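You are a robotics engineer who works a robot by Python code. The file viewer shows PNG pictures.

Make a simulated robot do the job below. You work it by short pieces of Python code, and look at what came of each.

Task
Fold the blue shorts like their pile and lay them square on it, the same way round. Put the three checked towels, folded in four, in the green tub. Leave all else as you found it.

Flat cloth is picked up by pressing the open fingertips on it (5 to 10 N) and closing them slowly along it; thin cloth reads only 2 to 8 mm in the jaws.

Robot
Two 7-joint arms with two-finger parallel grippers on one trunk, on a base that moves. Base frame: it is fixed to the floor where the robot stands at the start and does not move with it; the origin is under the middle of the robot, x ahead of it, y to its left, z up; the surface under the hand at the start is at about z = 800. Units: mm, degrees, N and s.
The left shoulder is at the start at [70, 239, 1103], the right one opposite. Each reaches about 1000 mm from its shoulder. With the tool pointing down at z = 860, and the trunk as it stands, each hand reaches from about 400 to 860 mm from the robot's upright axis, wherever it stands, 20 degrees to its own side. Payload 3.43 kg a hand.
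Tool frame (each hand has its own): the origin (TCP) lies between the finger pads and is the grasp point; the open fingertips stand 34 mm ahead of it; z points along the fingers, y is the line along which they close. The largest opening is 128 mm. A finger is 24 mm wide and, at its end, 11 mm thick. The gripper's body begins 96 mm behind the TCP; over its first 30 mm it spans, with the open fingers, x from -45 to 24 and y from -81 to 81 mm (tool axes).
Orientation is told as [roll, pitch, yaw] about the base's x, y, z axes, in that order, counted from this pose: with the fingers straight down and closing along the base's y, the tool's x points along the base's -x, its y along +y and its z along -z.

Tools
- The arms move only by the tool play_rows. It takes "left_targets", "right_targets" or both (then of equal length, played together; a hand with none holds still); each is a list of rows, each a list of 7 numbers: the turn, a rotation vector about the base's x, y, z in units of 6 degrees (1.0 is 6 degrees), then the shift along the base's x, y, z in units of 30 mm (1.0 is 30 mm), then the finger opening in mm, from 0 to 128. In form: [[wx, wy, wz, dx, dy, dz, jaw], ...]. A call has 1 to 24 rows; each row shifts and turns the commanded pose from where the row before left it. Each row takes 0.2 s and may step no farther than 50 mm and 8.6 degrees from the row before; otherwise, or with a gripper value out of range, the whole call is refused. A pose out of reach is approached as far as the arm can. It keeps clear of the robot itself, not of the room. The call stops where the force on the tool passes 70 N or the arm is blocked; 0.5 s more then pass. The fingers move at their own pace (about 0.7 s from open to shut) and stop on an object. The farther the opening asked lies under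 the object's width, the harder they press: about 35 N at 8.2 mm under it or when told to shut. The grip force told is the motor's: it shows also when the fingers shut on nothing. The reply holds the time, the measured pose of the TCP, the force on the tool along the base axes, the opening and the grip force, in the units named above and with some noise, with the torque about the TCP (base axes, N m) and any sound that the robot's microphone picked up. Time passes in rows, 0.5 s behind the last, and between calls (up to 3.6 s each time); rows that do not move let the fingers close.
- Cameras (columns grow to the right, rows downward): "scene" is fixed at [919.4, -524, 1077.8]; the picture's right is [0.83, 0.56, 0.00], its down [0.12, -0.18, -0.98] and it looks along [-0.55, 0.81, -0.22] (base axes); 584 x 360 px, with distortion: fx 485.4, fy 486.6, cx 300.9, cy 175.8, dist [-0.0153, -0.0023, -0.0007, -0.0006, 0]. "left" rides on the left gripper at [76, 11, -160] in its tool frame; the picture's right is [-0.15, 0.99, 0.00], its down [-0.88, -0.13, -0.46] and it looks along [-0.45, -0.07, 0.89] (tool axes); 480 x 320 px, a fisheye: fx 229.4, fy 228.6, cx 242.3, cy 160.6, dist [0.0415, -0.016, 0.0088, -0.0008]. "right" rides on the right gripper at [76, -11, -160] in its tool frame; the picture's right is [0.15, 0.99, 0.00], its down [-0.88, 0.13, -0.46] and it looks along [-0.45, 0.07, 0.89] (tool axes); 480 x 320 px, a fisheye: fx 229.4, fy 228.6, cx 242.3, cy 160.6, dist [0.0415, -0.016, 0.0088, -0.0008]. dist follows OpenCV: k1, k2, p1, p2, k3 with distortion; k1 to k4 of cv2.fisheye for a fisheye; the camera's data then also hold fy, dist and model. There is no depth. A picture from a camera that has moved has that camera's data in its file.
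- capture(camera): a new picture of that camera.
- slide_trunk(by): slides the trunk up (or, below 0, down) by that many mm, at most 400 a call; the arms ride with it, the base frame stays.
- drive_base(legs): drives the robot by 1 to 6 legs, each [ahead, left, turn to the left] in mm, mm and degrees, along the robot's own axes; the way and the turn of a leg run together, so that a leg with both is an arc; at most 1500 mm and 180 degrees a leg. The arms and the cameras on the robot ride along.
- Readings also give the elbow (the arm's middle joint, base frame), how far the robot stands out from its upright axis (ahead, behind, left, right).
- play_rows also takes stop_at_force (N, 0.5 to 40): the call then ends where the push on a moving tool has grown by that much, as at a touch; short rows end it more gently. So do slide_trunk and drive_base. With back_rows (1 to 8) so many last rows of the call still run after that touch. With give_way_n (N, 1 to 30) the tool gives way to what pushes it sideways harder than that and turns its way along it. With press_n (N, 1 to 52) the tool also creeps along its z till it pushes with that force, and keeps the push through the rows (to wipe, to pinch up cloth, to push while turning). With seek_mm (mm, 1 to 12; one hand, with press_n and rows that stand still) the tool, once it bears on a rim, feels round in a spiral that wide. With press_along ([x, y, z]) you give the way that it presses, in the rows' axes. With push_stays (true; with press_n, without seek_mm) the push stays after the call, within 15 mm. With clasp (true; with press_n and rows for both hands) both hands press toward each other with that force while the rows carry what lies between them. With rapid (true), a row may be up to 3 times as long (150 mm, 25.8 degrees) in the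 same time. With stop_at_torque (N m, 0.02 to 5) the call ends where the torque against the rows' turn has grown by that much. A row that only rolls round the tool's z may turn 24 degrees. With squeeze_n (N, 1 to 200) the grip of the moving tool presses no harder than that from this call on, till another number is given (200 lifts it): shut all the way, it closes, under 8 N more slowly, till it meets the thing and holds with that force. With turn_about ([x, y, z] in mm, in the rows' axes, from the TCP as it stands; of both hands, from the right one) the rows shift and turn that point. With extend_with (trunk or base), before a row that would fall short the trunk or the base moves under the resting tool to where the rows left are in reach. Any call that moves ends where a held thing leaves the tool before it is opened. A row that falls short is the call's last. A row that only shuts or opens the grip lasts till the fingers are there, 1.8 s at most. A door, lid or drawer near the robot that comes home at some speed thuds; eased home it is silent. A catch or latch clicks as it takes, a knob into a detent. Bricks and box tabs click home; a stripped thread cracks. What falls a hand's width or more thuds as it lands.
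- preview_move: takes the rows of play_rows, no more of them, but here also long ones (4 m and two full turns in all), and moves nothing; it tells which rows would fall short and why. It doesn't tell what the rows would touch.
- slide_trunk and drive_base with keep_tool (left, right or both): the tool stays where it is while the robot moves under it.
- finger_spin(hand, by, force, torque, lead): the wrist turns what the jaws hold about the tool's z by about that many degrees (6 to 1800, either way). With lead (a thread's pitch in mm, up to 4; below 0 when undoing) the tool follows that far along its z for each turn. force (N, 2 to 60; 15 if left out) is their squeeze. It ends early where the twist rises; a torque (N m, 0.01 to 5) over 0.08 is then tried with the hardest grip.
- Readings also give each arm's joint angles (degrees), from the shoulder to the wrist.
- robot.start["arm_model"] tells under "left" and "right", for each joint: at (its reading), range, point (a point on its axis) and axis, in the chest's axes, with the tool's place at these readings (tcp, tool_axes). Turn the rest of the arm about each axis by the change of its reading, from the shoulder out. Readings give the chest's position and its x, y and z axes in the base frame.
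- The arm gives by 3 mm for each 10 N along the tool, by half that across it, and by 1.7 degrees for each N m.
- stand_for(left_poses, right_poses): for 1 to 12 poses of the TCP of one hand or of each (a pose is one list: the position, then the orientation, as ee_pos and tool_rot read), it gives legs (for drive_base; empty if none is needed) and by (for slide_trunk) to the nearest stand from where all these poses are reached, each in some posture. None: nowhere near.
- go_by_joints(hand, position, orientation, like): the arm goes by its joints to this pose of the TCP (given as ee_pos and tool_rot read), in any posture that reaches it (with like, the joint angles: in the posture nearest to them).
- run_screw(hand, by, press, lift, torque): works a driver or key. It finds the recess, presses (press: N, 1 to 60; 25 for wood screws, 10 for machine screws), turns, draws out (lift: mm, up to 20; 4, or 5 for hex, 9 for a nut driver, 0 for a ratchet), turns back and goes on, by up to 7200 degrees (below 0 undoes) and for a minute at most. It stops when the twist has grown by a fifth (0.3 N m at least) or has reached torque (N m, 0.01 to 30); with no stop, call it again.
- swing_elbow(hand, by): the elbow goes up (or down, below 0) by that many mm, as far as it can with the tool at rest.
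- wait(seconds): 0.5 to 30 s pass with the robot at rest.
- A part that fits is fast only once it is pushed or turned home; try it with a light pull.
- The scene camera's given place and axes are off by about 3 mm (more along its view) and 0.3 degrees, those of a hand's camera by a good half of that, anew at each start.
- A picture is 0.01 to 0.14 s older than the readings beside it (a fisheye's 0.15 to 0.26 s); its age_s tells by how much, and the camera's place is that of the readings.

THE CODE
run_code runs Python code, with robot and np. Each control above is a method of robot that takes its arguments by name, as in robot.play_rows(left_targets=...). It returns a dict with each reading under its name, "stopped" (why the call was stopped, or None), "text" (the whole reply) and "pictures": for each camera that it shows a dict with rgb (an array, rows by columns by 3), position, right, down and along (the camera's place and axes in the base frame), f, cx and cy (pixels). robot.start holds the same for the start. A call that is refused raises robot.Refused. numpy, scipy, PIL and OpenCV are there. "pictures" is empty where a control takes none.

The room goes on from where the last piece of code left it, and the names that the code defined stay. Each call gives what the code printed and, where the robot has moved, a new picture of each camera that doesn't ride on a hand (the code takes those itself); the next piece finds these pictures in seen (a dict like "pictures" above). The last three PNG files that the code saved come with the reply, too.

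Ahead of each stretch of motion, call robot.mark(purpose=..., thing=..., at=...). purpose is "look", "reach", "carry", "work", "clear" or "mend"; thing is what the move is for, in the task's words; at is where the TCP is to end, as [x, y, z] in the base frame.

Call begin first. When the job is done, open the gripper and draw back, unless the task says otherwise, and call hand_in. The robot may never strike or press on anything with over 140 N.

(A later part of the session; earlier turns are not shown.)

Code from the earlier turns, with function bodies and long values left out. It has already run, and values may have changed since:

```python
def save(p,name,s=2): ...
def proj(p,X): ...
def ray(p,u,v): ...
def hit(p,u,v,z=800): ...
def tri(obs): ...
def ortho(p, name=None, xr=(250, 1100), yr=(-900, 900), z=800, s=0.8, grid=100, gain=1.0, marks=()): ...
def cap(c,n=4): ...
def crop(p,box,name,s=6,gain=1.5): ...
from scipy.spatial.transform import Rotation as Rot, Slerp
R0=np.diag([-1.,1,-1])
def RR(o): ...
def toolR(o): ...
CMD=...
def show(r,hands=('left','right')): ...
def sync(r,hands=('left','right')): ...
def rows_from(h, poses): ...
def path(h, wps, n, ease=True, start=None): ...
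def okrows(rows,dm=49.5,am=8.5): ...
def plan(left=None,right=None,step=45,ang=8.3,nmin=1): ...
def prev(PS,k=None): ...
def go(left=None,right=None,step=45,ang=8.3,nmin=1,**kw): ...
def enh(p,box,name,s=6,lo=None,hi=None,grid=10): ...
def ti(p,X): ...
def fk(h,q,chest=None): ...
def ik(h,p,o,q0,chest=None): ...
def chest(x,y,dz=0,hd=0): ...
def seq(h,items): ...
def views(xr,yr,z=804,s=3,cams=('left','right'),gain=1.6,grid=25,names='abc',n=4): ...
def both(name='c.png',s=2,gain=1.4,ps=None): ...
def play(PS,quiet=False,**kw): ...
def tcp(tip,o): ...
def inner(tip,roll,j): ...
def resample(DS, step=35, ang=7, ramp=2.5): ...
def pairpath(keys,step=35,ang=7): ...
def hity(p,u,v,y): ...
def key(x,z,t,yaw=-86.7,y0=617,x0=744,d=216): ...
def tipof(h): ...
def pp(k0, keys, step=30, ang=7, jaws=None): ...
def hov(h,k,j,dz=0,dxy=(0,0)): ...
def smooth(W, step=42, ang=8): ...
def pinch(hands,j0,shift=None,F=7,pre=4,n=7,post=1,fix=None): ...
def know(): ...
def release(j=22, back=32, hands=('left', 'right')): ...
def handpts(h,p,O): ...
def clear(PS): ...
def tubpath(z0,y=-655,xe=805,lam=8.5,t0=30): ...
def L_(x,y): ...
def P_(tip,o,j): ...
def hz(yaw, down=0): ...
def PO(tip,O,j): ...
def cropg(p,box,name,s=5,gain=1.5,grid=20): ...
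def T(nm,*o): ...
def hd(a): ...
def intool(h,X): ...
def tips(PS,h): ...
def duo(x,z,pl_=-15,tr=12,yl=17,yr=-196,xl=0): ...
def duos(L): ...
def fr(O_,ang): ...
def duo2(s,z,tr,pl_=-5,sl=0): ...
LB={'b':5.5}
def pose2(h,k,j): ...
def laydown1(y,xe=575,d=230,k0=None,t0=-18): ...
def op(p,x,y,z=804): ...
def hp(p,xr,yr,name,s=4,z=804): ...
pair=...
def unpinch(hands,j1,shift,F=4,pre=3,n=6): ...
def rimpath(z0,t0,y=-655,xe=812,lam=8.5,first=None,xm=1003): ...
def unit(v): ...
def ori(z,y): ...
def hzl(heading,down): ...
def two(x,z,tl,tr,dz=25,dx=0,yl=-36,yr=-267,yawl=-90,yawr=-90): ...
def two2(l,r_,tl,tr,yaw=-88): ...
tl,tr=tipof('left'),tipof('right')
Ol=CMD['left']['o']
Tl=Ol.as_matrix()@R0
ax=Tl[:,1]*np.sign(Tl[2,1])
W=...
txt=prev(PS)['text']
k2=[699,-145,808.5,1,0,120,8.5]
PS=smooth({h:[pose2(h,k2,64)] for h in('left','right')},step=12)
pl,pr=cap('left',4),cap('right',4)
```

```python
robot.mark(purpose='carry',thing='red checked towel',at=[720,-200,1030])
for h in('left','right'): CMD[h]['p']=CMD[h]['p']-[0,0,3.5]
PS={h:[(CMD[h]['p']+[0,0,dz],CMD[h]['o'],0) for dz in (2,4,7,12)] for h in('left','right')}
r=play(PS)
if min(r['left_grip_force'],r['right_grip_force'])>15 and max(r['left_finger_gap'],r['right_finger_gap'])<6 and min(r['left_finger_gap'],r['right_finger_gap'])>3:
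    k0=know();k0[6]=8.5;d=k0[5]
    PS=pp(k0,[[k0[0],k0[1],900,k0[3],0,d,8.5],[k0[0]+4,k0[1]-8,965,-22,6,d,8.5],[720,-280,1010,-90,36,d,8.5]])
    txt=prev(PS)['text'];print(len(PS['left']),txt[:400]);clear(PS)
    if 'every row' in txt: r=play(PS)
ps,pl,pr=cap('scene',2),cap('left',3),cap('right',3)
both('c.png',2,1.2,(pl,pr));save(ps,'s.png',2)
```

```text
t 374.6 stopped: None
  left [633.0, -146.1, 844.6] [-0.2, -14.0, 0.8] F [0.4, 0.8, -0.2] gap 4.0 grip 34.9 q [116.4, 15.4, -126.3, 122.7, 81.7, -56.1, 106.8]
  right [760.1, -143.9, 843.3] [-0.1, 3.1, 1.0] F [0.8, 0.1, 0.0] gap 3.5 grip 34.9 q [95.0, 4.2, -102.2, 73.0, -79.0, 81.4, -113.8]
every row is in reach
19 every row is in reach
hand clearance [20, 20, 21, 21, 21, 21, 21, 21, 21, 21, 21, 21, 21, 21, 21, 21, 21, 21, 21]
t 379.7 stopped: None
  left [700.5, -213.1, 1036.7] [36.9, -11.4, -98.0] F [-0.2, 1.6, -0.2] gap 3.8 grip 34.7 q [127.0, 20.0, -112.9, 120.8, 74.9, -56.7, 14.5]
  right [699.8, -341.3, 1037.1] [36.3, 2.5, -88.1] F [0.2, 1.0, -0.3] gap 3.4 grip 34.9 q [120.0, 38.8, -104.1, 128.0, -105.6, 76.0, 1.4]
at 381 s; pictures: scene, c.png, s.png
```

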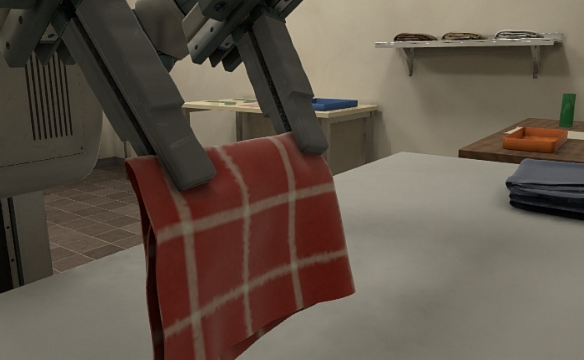

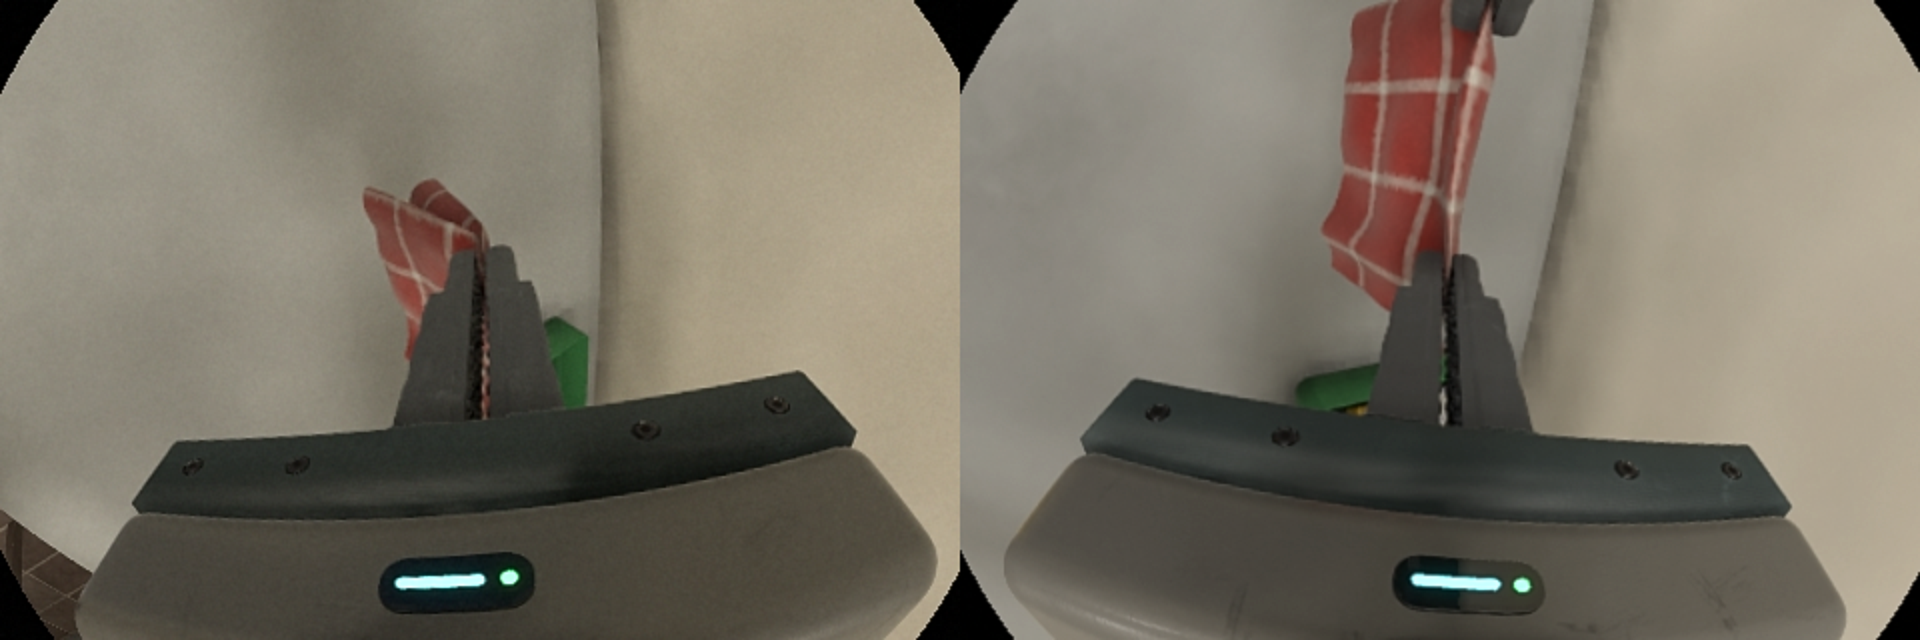

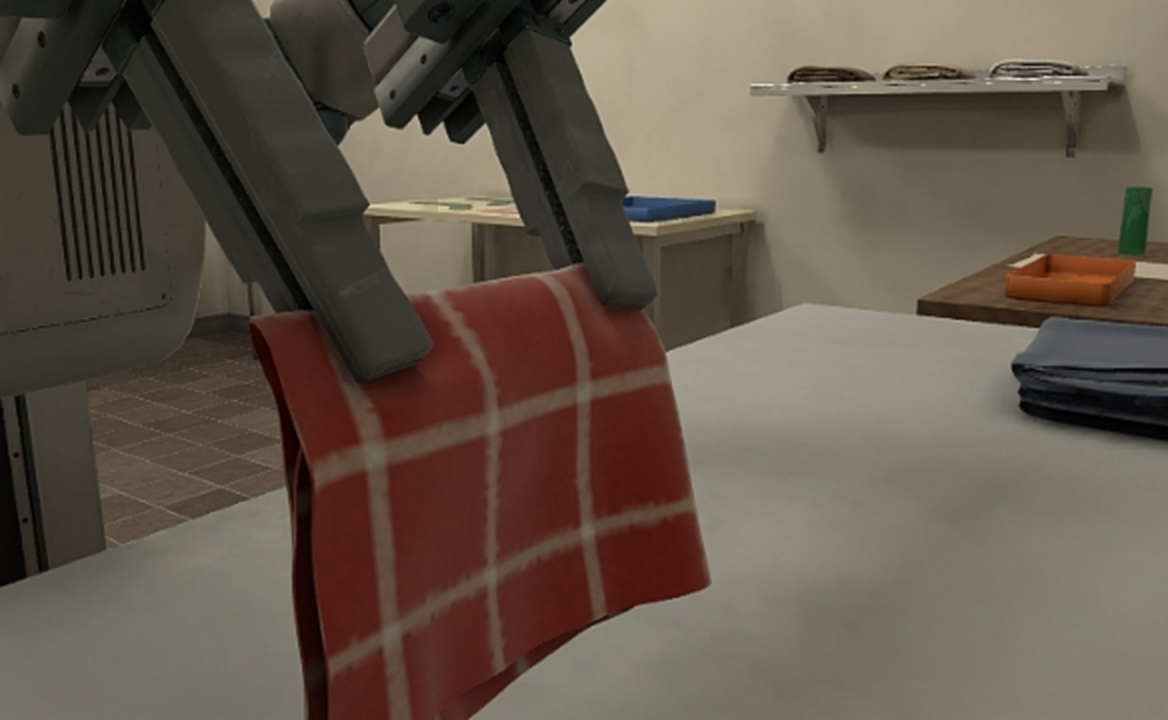

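```python
robot.mark(purpose='carry',thing='red checked towel',at=[628,-625,1037])
r=robot.drive_base(legs=[[-72,-346,0]]);sync(r);show(r);print(r['robot x, y, heading'] if 'robot x, y, heading' in r else r['text'][-250:])
pl,pr=cap('left',5),cap('right',5)
both('c.png',2,1.3,(pl,pr))
cropg(pl,(195,10,335,160),'a.png',s=7,gain=1.5,grid=10)
cropg(pr,(220,0,360,150),'b.png',s=7,gain=1.4,grid=10)
```

```text
t 383.4 stopped: None
  left [628.3, -561.6, 1037.6] [36.8, -11.3, -98.5] F [0.0, 1.4, -0.1] gap 3.8 grip 34.8 q [127.1, 20.1, -112.8, 120.6, 75.3, -56.6, 13.8]
  right [627.0, -689.5, 1037.1] [36.4, 2.5, -88.3] F [0.4, 0.2, -0.1] gap 3.4 grip 34.8 q [120.0, 38.8, -104.1, 128.1, -105.6, 76.0, 1.4]
[44.5, -546.3, -0.1]
at 383 s; pictures: scene, c.png, a.png, b.png
```

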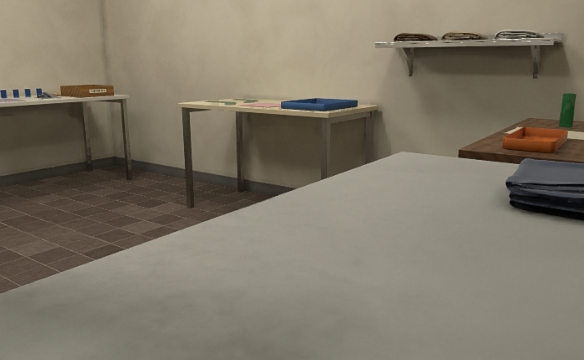

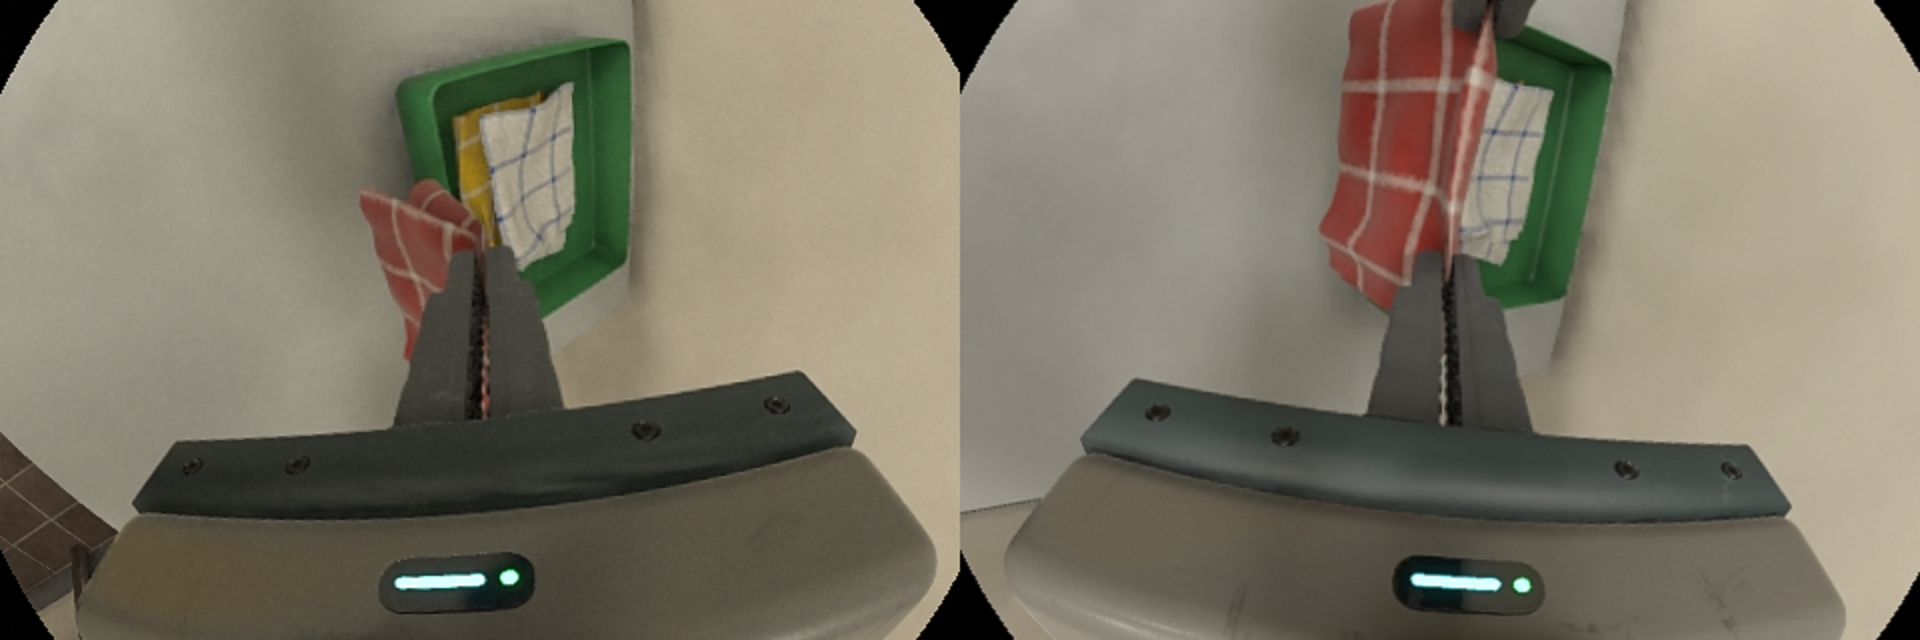

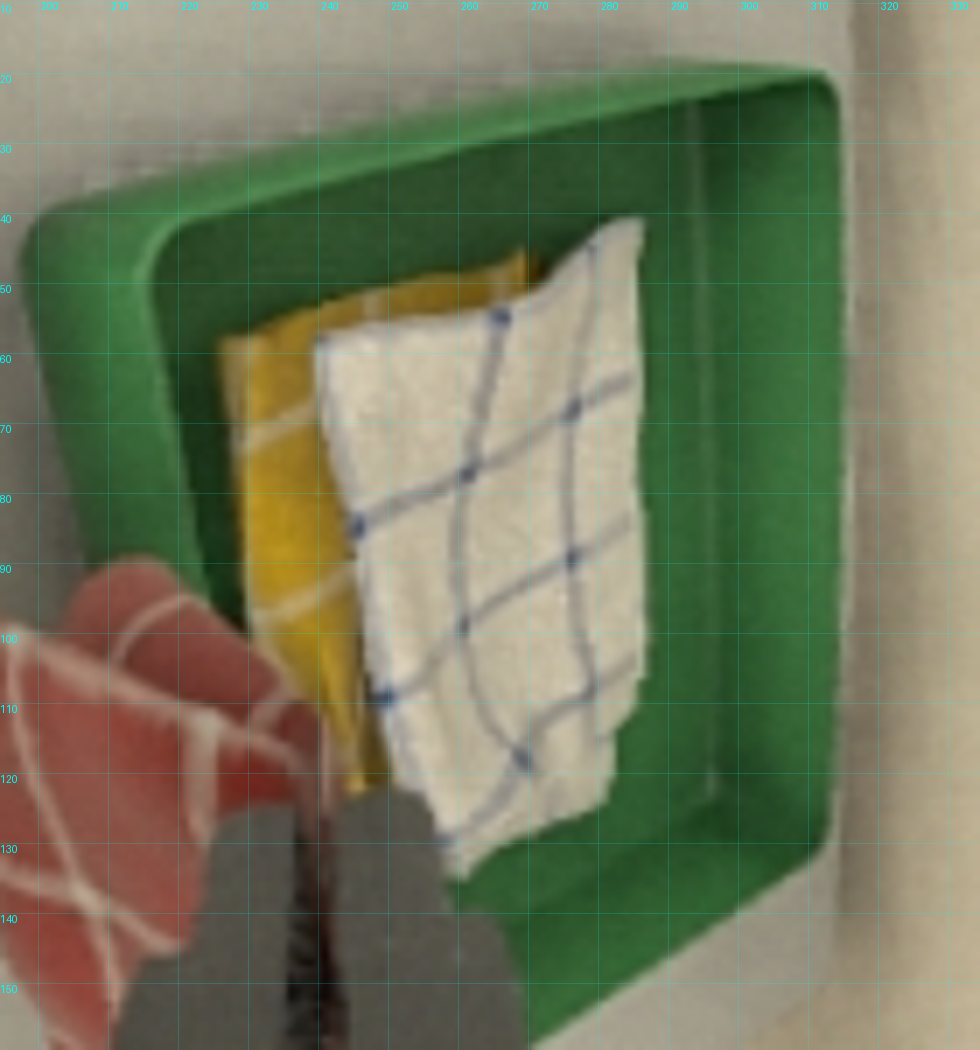

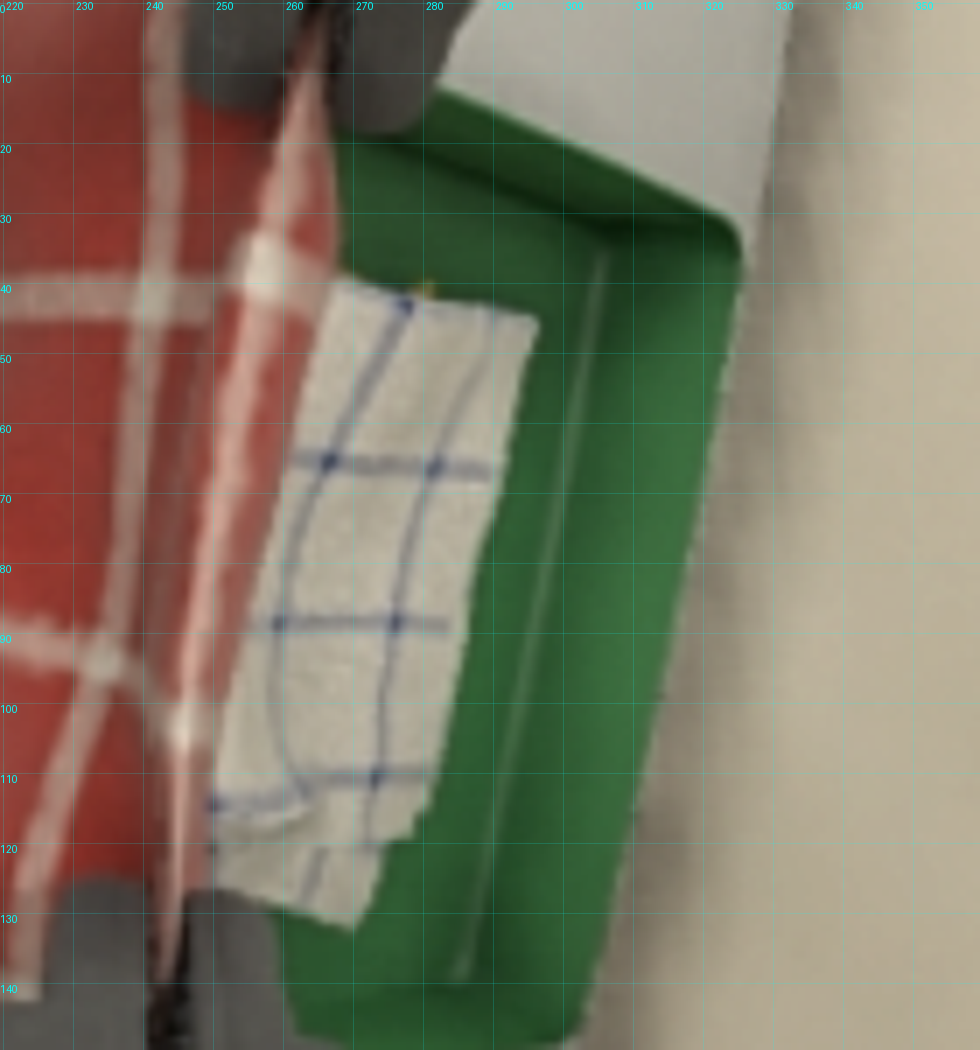

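```python
for n,a,b in [('a',(265.5,54.5),(277.3,42.7)),('b',(261,77),(266.2,65)),('c',(276,67.7),(281.2,66)),('d',(260.3,98.7),(259,88.3)),('e',(275.8,89),(275.7,88.2)),('f',(278.5,108),(273,110.2)),('g',(258,129),(249.7,114)),('corner',(285.7,40.5),(296,44.5))]:
    T(n,(pl,*a),(pr,*b))
print([hit(pl,180.5,95,z).round() for z in (895,910)],[hit(pr,180,116,z).round() for z in (895,910)])
```

```text
a [ 843. -569.  832.] [0.3 0.3]
b [ 836. -616.  819.] [0.1 0.1]
c [ 885. -612.  812.] [0. 0.]
d [ 831. -665.  814.] [0.2 0.2]
e [ 881. -662.  811.] [0.4 0.4]
f [ 884. -711.  813.] [0.4 0.4]
g [ 794. -711.  842.] [0.3 0.3]
corner [ 915. -559.  817.] [0.5 0.5]
[array([ 642., -554.,  895.]), array([ 637., -548.,  910.])] [array([ 634., -695.,  895.]), array([ 628., -691.,  910.])]
at 383 s; pictures: none, as the robot has not moved
```

```python
robot.mark(purpose='carry',thing='red checked towel',at=[800,-644,868])
PS=rimpath(826,36,y=-644,xe=822)
txt=prev(PS)['text'];print(len(PS['left']),txt[:300]);clear(PS)
if 'every row' in txt:
    r=play(PS)
    pl,pr=cap('left',4),cap('right',4)
    both('c.png',2,1.3,(pl,pr))
    pair(pl,pr,(700,990),(-800,-500),(-800,-500),z=822,s=2.6,gain=1.5)
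```

```text
every row is in reach
25 every row is in reach
hand clearance [22, 22, 22, 22, 22, 22, 22, 22, 22, 22, 22, 22, 22, 22, 22, 22, 22, 22, 22, 22, 22, 22, 22, 22, 22]
t 391.0 stopped: None
  left [799.9, -576.3, 866.3] [41.9, -10.4, -99.1] F [0.2, 1.8, 0.1] gap 3.8 grip 34.6 q [103.1, 13.3, -119.2, 93.0, 53.6, -46.3, 7.9]
  right [799.6, -702.9, 866.6] [41.2, 2.4, -88.0] F [1.0, 1.0, 0.2] gap 3.4 grip 34.8 q [97.8, 33.7, -110.2, 102.0, -129.8, 59.0, -6.2]
at 393 s; pictures: scene, c.png, o.png
```

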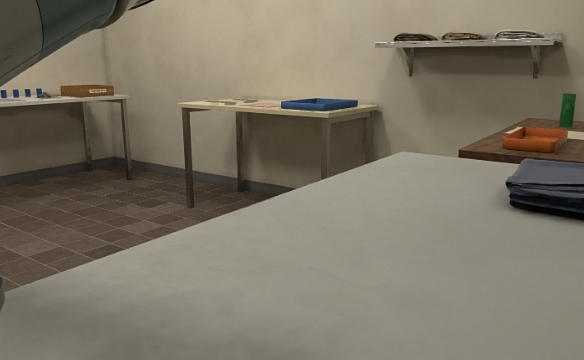

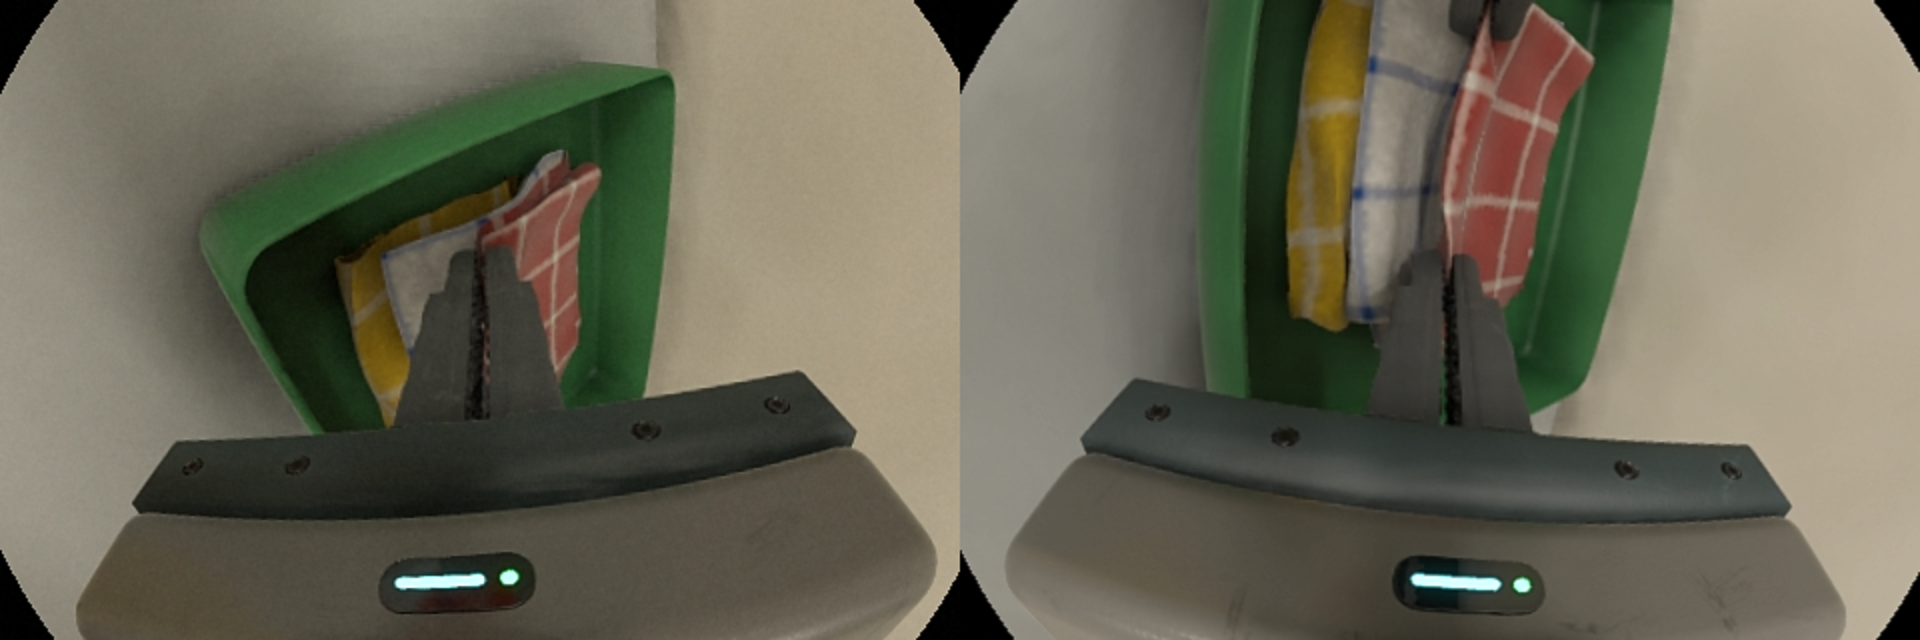

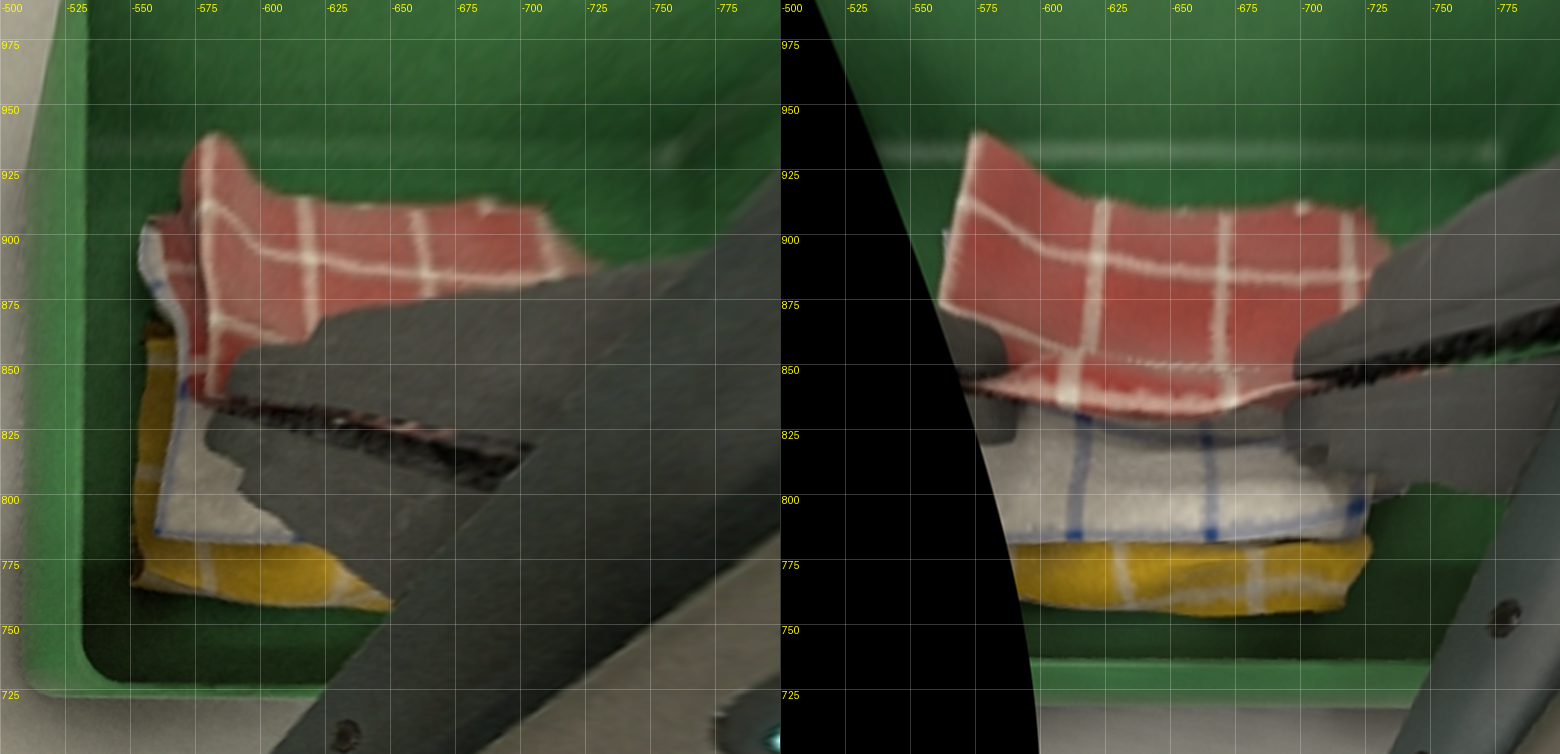

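```python
robot.mark(purpose='clear',thing='red checked towel',at=[745,-640,965])
W=release(j=22,back=24)
W={'left':[W['left'][0],P_([786,-581,871],[41,-10,-99],28),P_([765,-560,938],[28,-8,-95],34)],
   'right':[W['right'][0],P_([786,-704,871],[41,2,-88],28),P_([757,-728,940],[28,4,-86],34)]}
PS=smooth(W,step=14)
txt=prev(PS)['text'];print(len(PS['left']),txt[:100])
r=play(PS)
pl,pr=cap('left',6),cap('right',6)
both('c.png',2,1.3,(pl,pr))
cropg(pl,(180,50,330,220),'a.png',s=6,gain=1.5,grid=10)
cropg(pr,(180,0,340,170),'b.png',s=6,gain=1.4,grid=10)
```

```text
every row is in reach
12 every row is in reach
t 396.1 stopped: None
  left [749.0, -554.1, 968.3] [28.0, -8.3, -95.2] F [-0.4, 0.8, -0.4] gap 33.8 grip 0.2 q [114.8, 15.9, -114.4, 94.9, 86.4, -55.5, -10.8]
  right [740.7, -730.7, 969.8] [27.8, 4.1, -86.1] F [0.4, 0.5, -1.1] gap 32.3 grip 0.2 q [109.4, 39.6, -105.6, 104.9, -100.0, 66.6, -24.3]
at 396 s; pictures: scene, c.png, a.png, b.png
```

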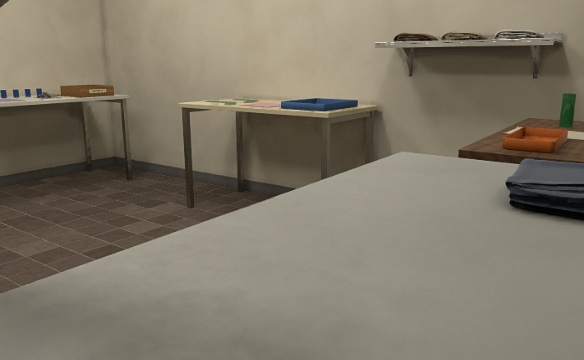

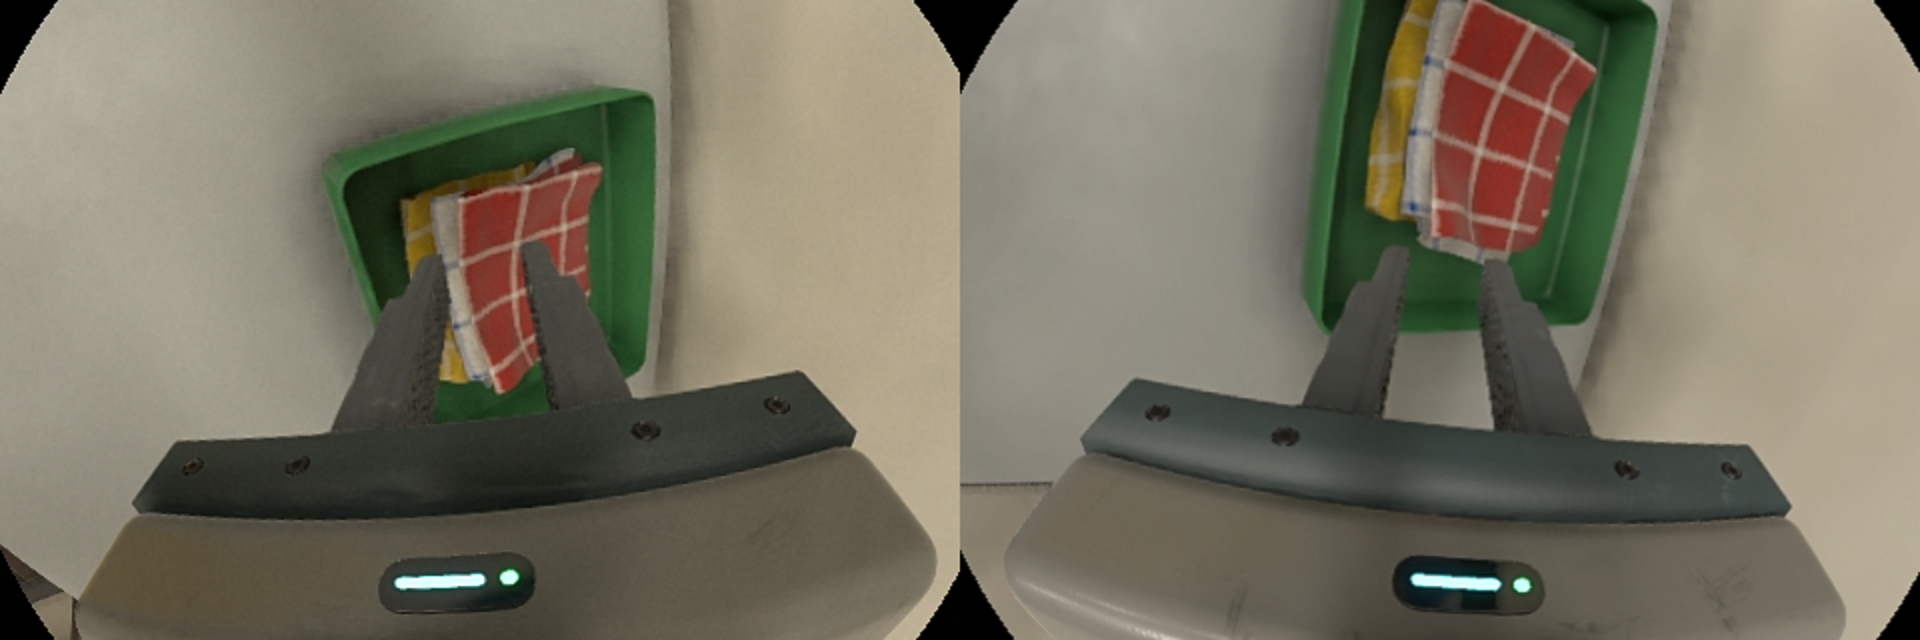

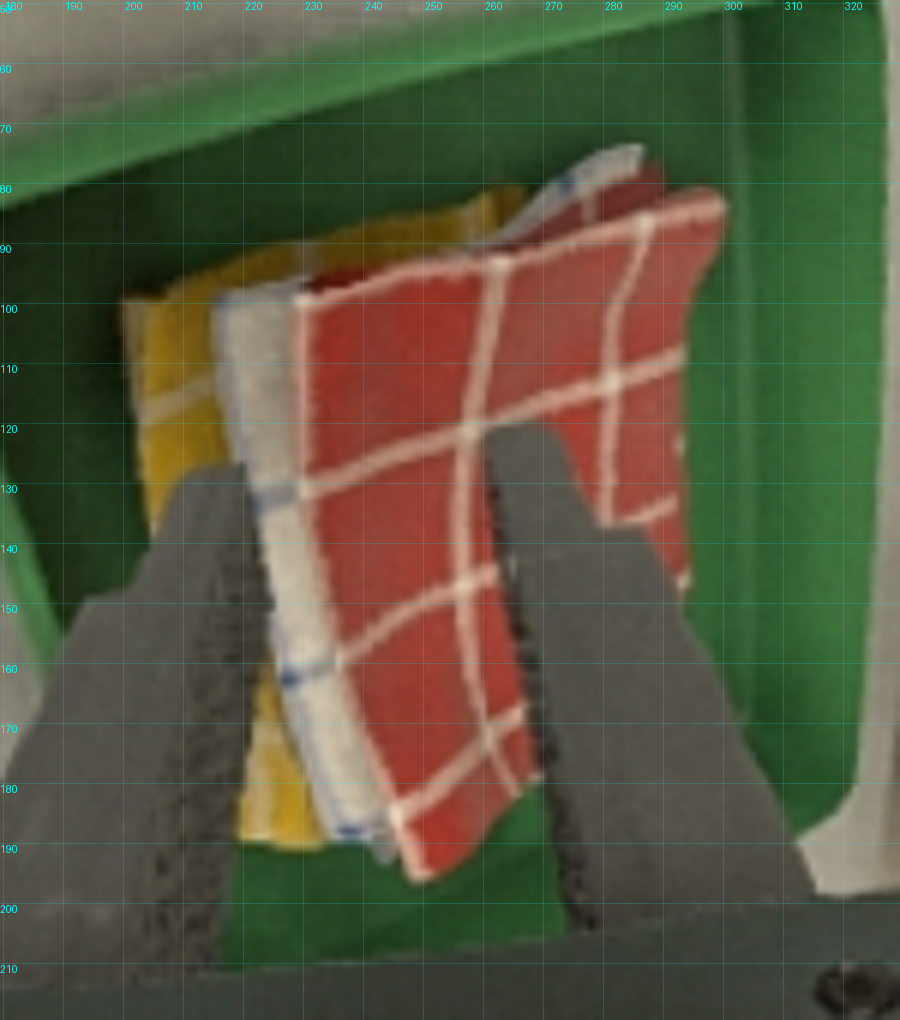

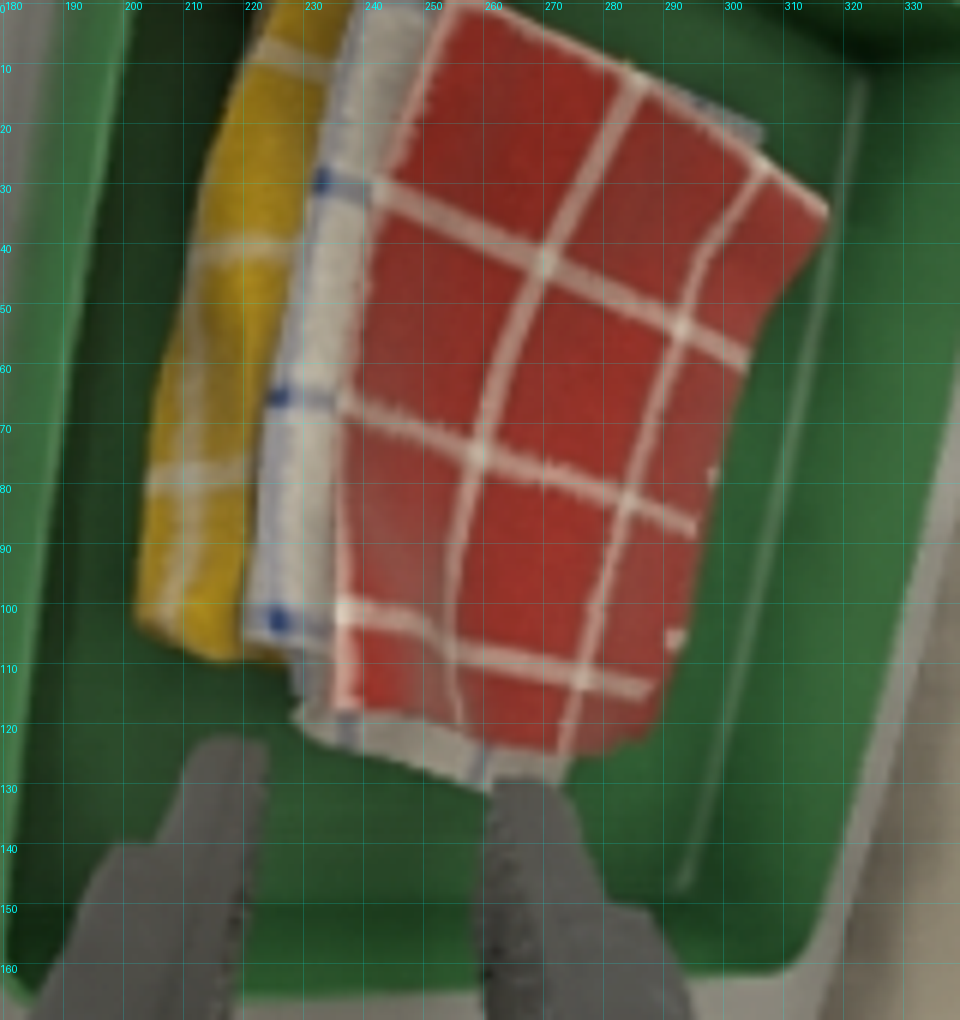

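```python
Q={}
for n,a,b in [('far-left',(299.7,84),(317,34)),('l2',(286.5,86.5),(306.5,27)),('l1',(262.5,93),(285.5,12.5)),('near 2',(230,131),(242.5,31)),('mid',(257.5,121),(270,43)),('mid2',(281,113),(292.5,54)),('near 3',(236,159.5),(237,66.5)),('mid3',(256.5,146.5),(259,75)),('near 4',(245.5,185),(236.5,101)),('near-right',(248.5,196),(236,117))]:
    Q[n]=T(n,(pl,*a),(pr,*b))
pair(pl,pr,(700,990),(-800,-500),(-800,-500),z=828,s=2.6,gain=1.5)
ps=cap('scene',6);cropg(ps,(484,130,584,235),'s.png',s=8,gain=1.8)
```

```text
far-left [ 929. -578.  828.] [0.2 0.2]
l2 [ 901. -575.  829.] [0.5 0.5]
l1 [ 852. -569.  837.] [0.1 0.1]
near 2 [ 795. -612.  828.] [0. 0.]
mid [ 845. -617.  823.] [0.1 0.1]
mid2 [ 894. -623.  818.] [0. 0.]
near 3 [ 794. -661.  832.] [0.5 0.5]
mid3 [ 841. -667.  816.] [0.4 0.4]
near 4 [ 794. -706.  846.] [0.2 0.2]
near-right [ 793. -726.  853.] [0.7 0.7]
at 396 s; pictures: o.png, s.png
```

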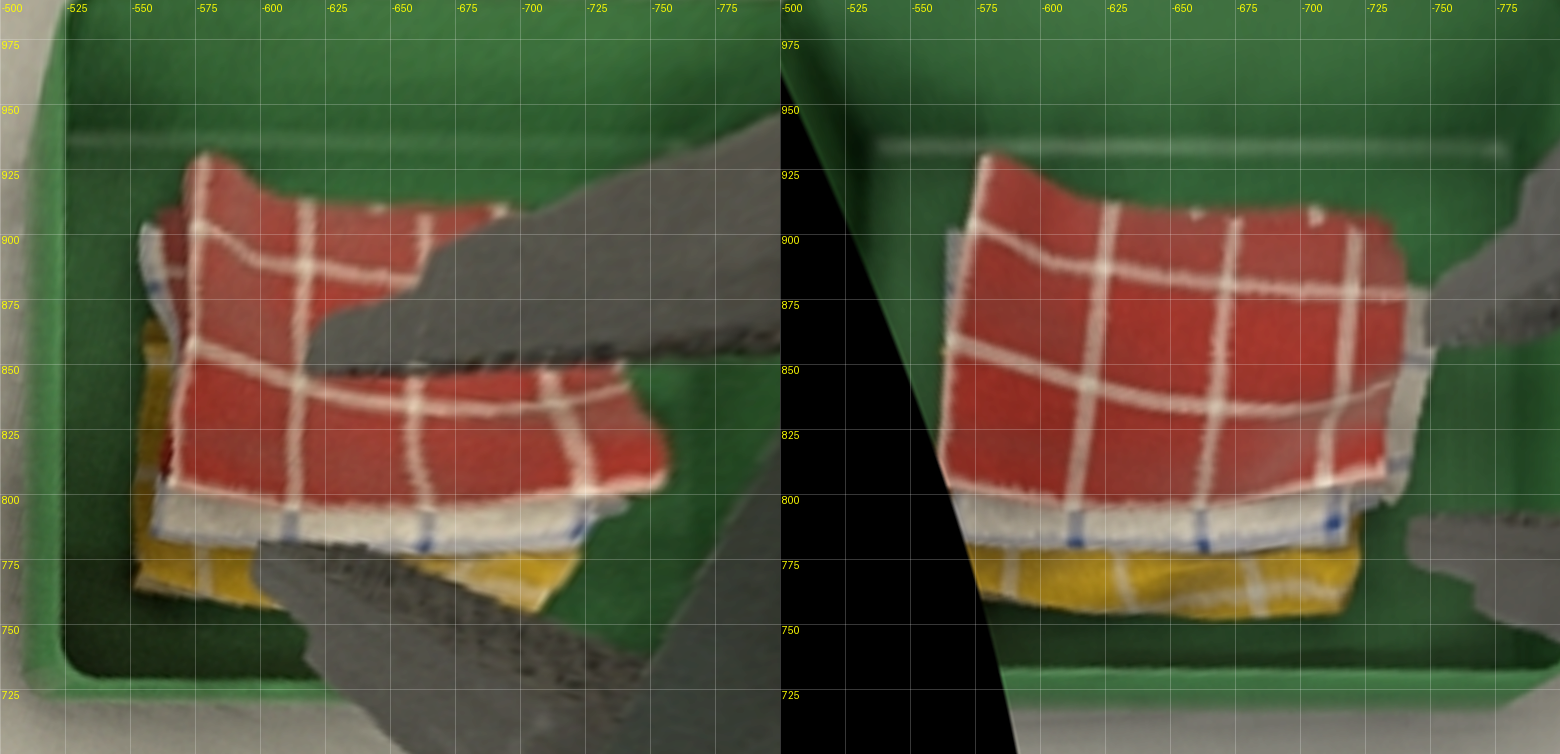

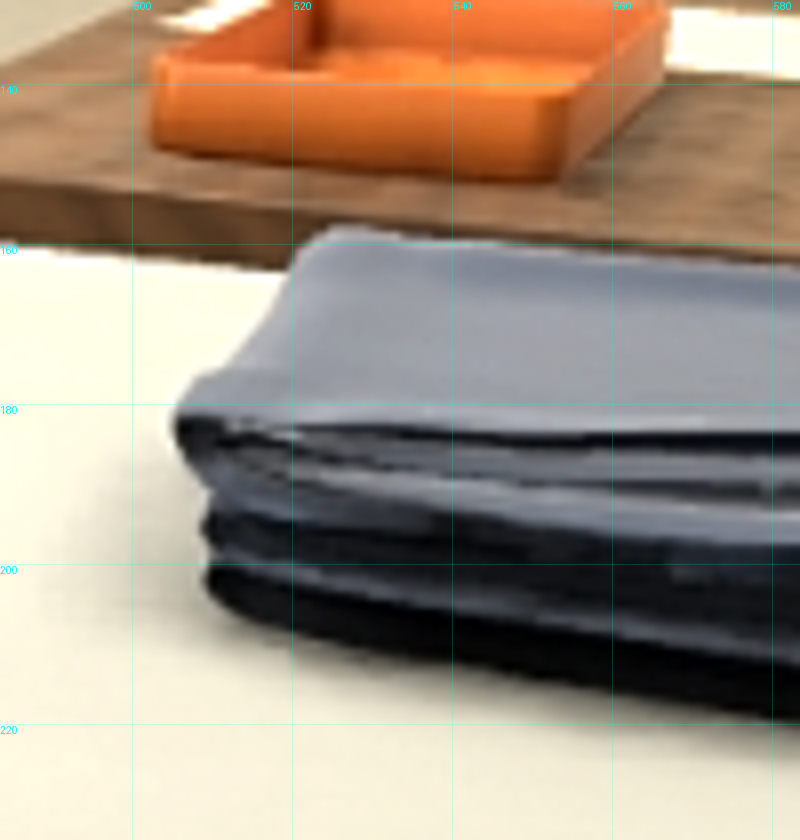

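```python
robot.mark(purpose='clear',thing='green tub',at=[615,-640,1060])
PS=smooth({'left':[P_([630,-500,1030],[28,-4,-92],70)],'right':[P_([630,-780,1030],[28,2,-88],70)]},step=32)
txt=prev(PS)['text'];print(len(PS['left']),txt[:200])
if 'every row' in txt: r=play(PS)
pl,pr=cap('left',4),cap('right',4)
both('c.png',2,1.3,(pl,pr))
pair(pl,pr,(690,1000),(-830,-480),(-830,-480),z=828,s=2.2,gain=1.5)
```

```text
every row is in reach
7 every row is in reach
t 398.1 stopped: None
  left [615.0, -497.5, 1058.8] [27.9, -4.0, -92.0] F [0.0, 1.5, 0.2] gap 69.8 grip 0.1 q [131.0, 23.8, -112.5, 118.1, 92.7, -65.0, 1.7]
  right [614.6, -782.0, 1059.4] [28.2, 1.9, -87.6] F [0.5, 0.7, -0.6] gap 70.4 grip 0.0 q [122.9, 51.4, -102.7, 124.5, -92.1, 78.1, -18.4]
at 398 s; pictures: scene, c.png, o.png
```

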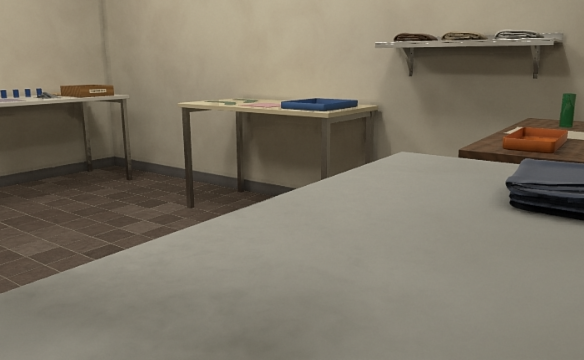

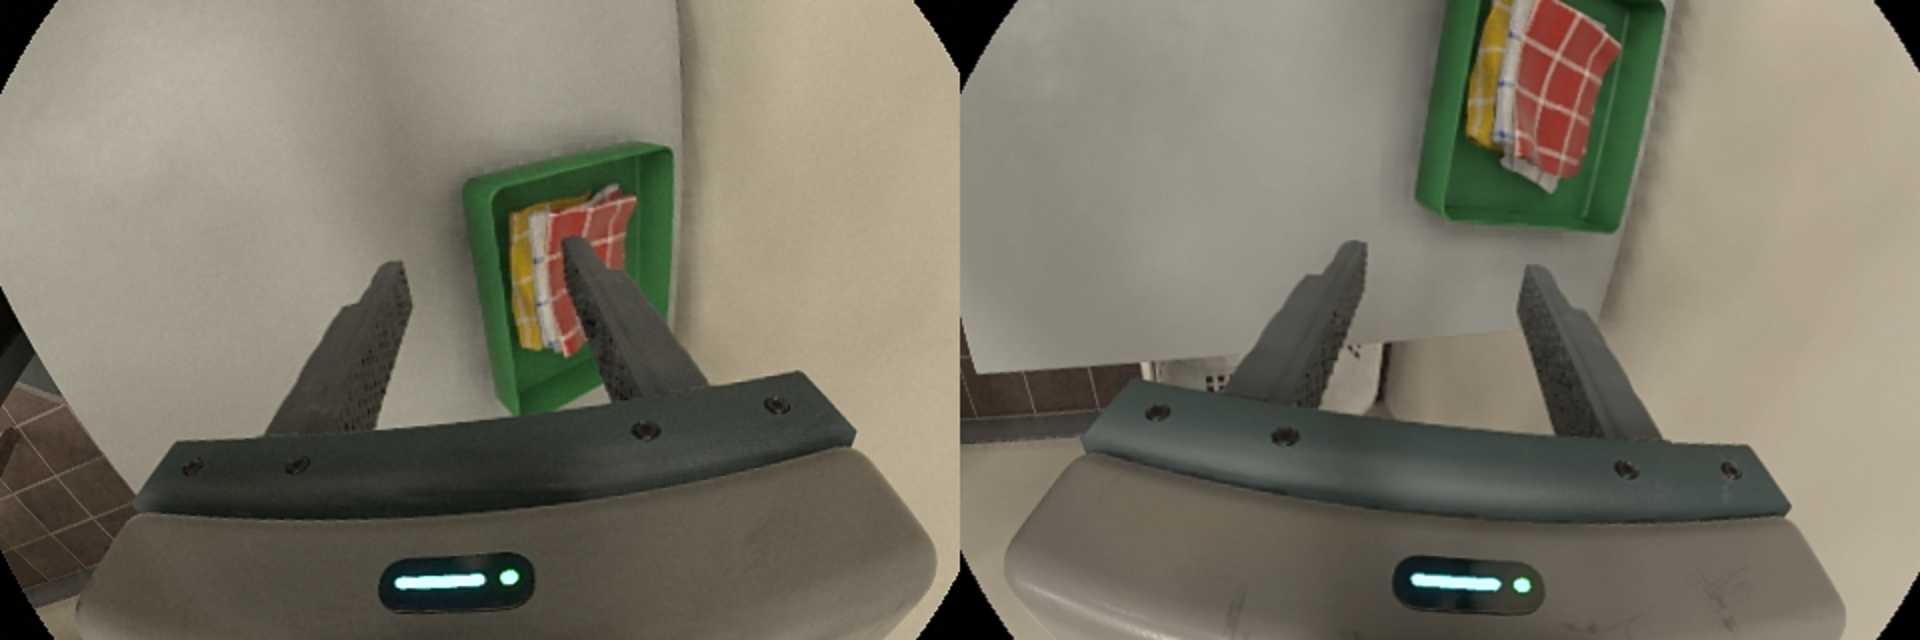

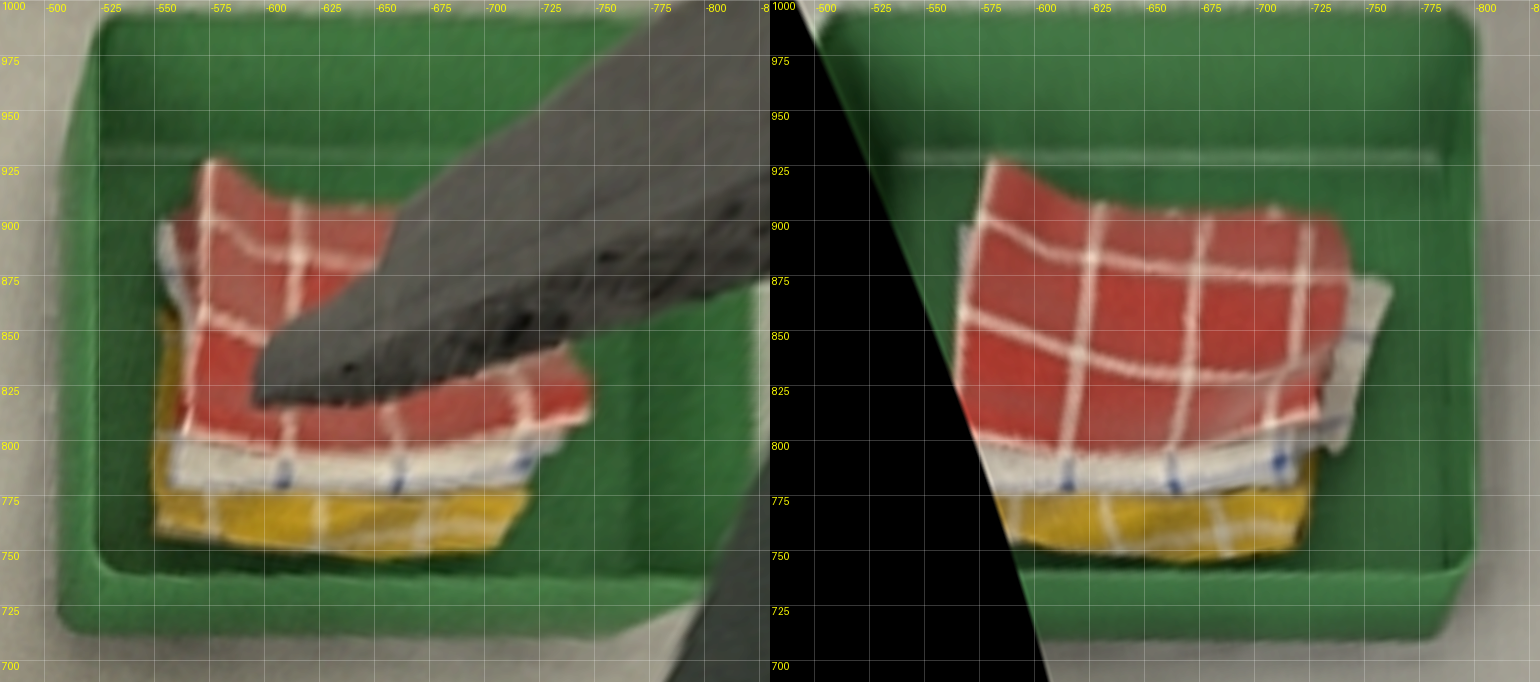

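Request:
hand_in()

```text
Handed in.
```

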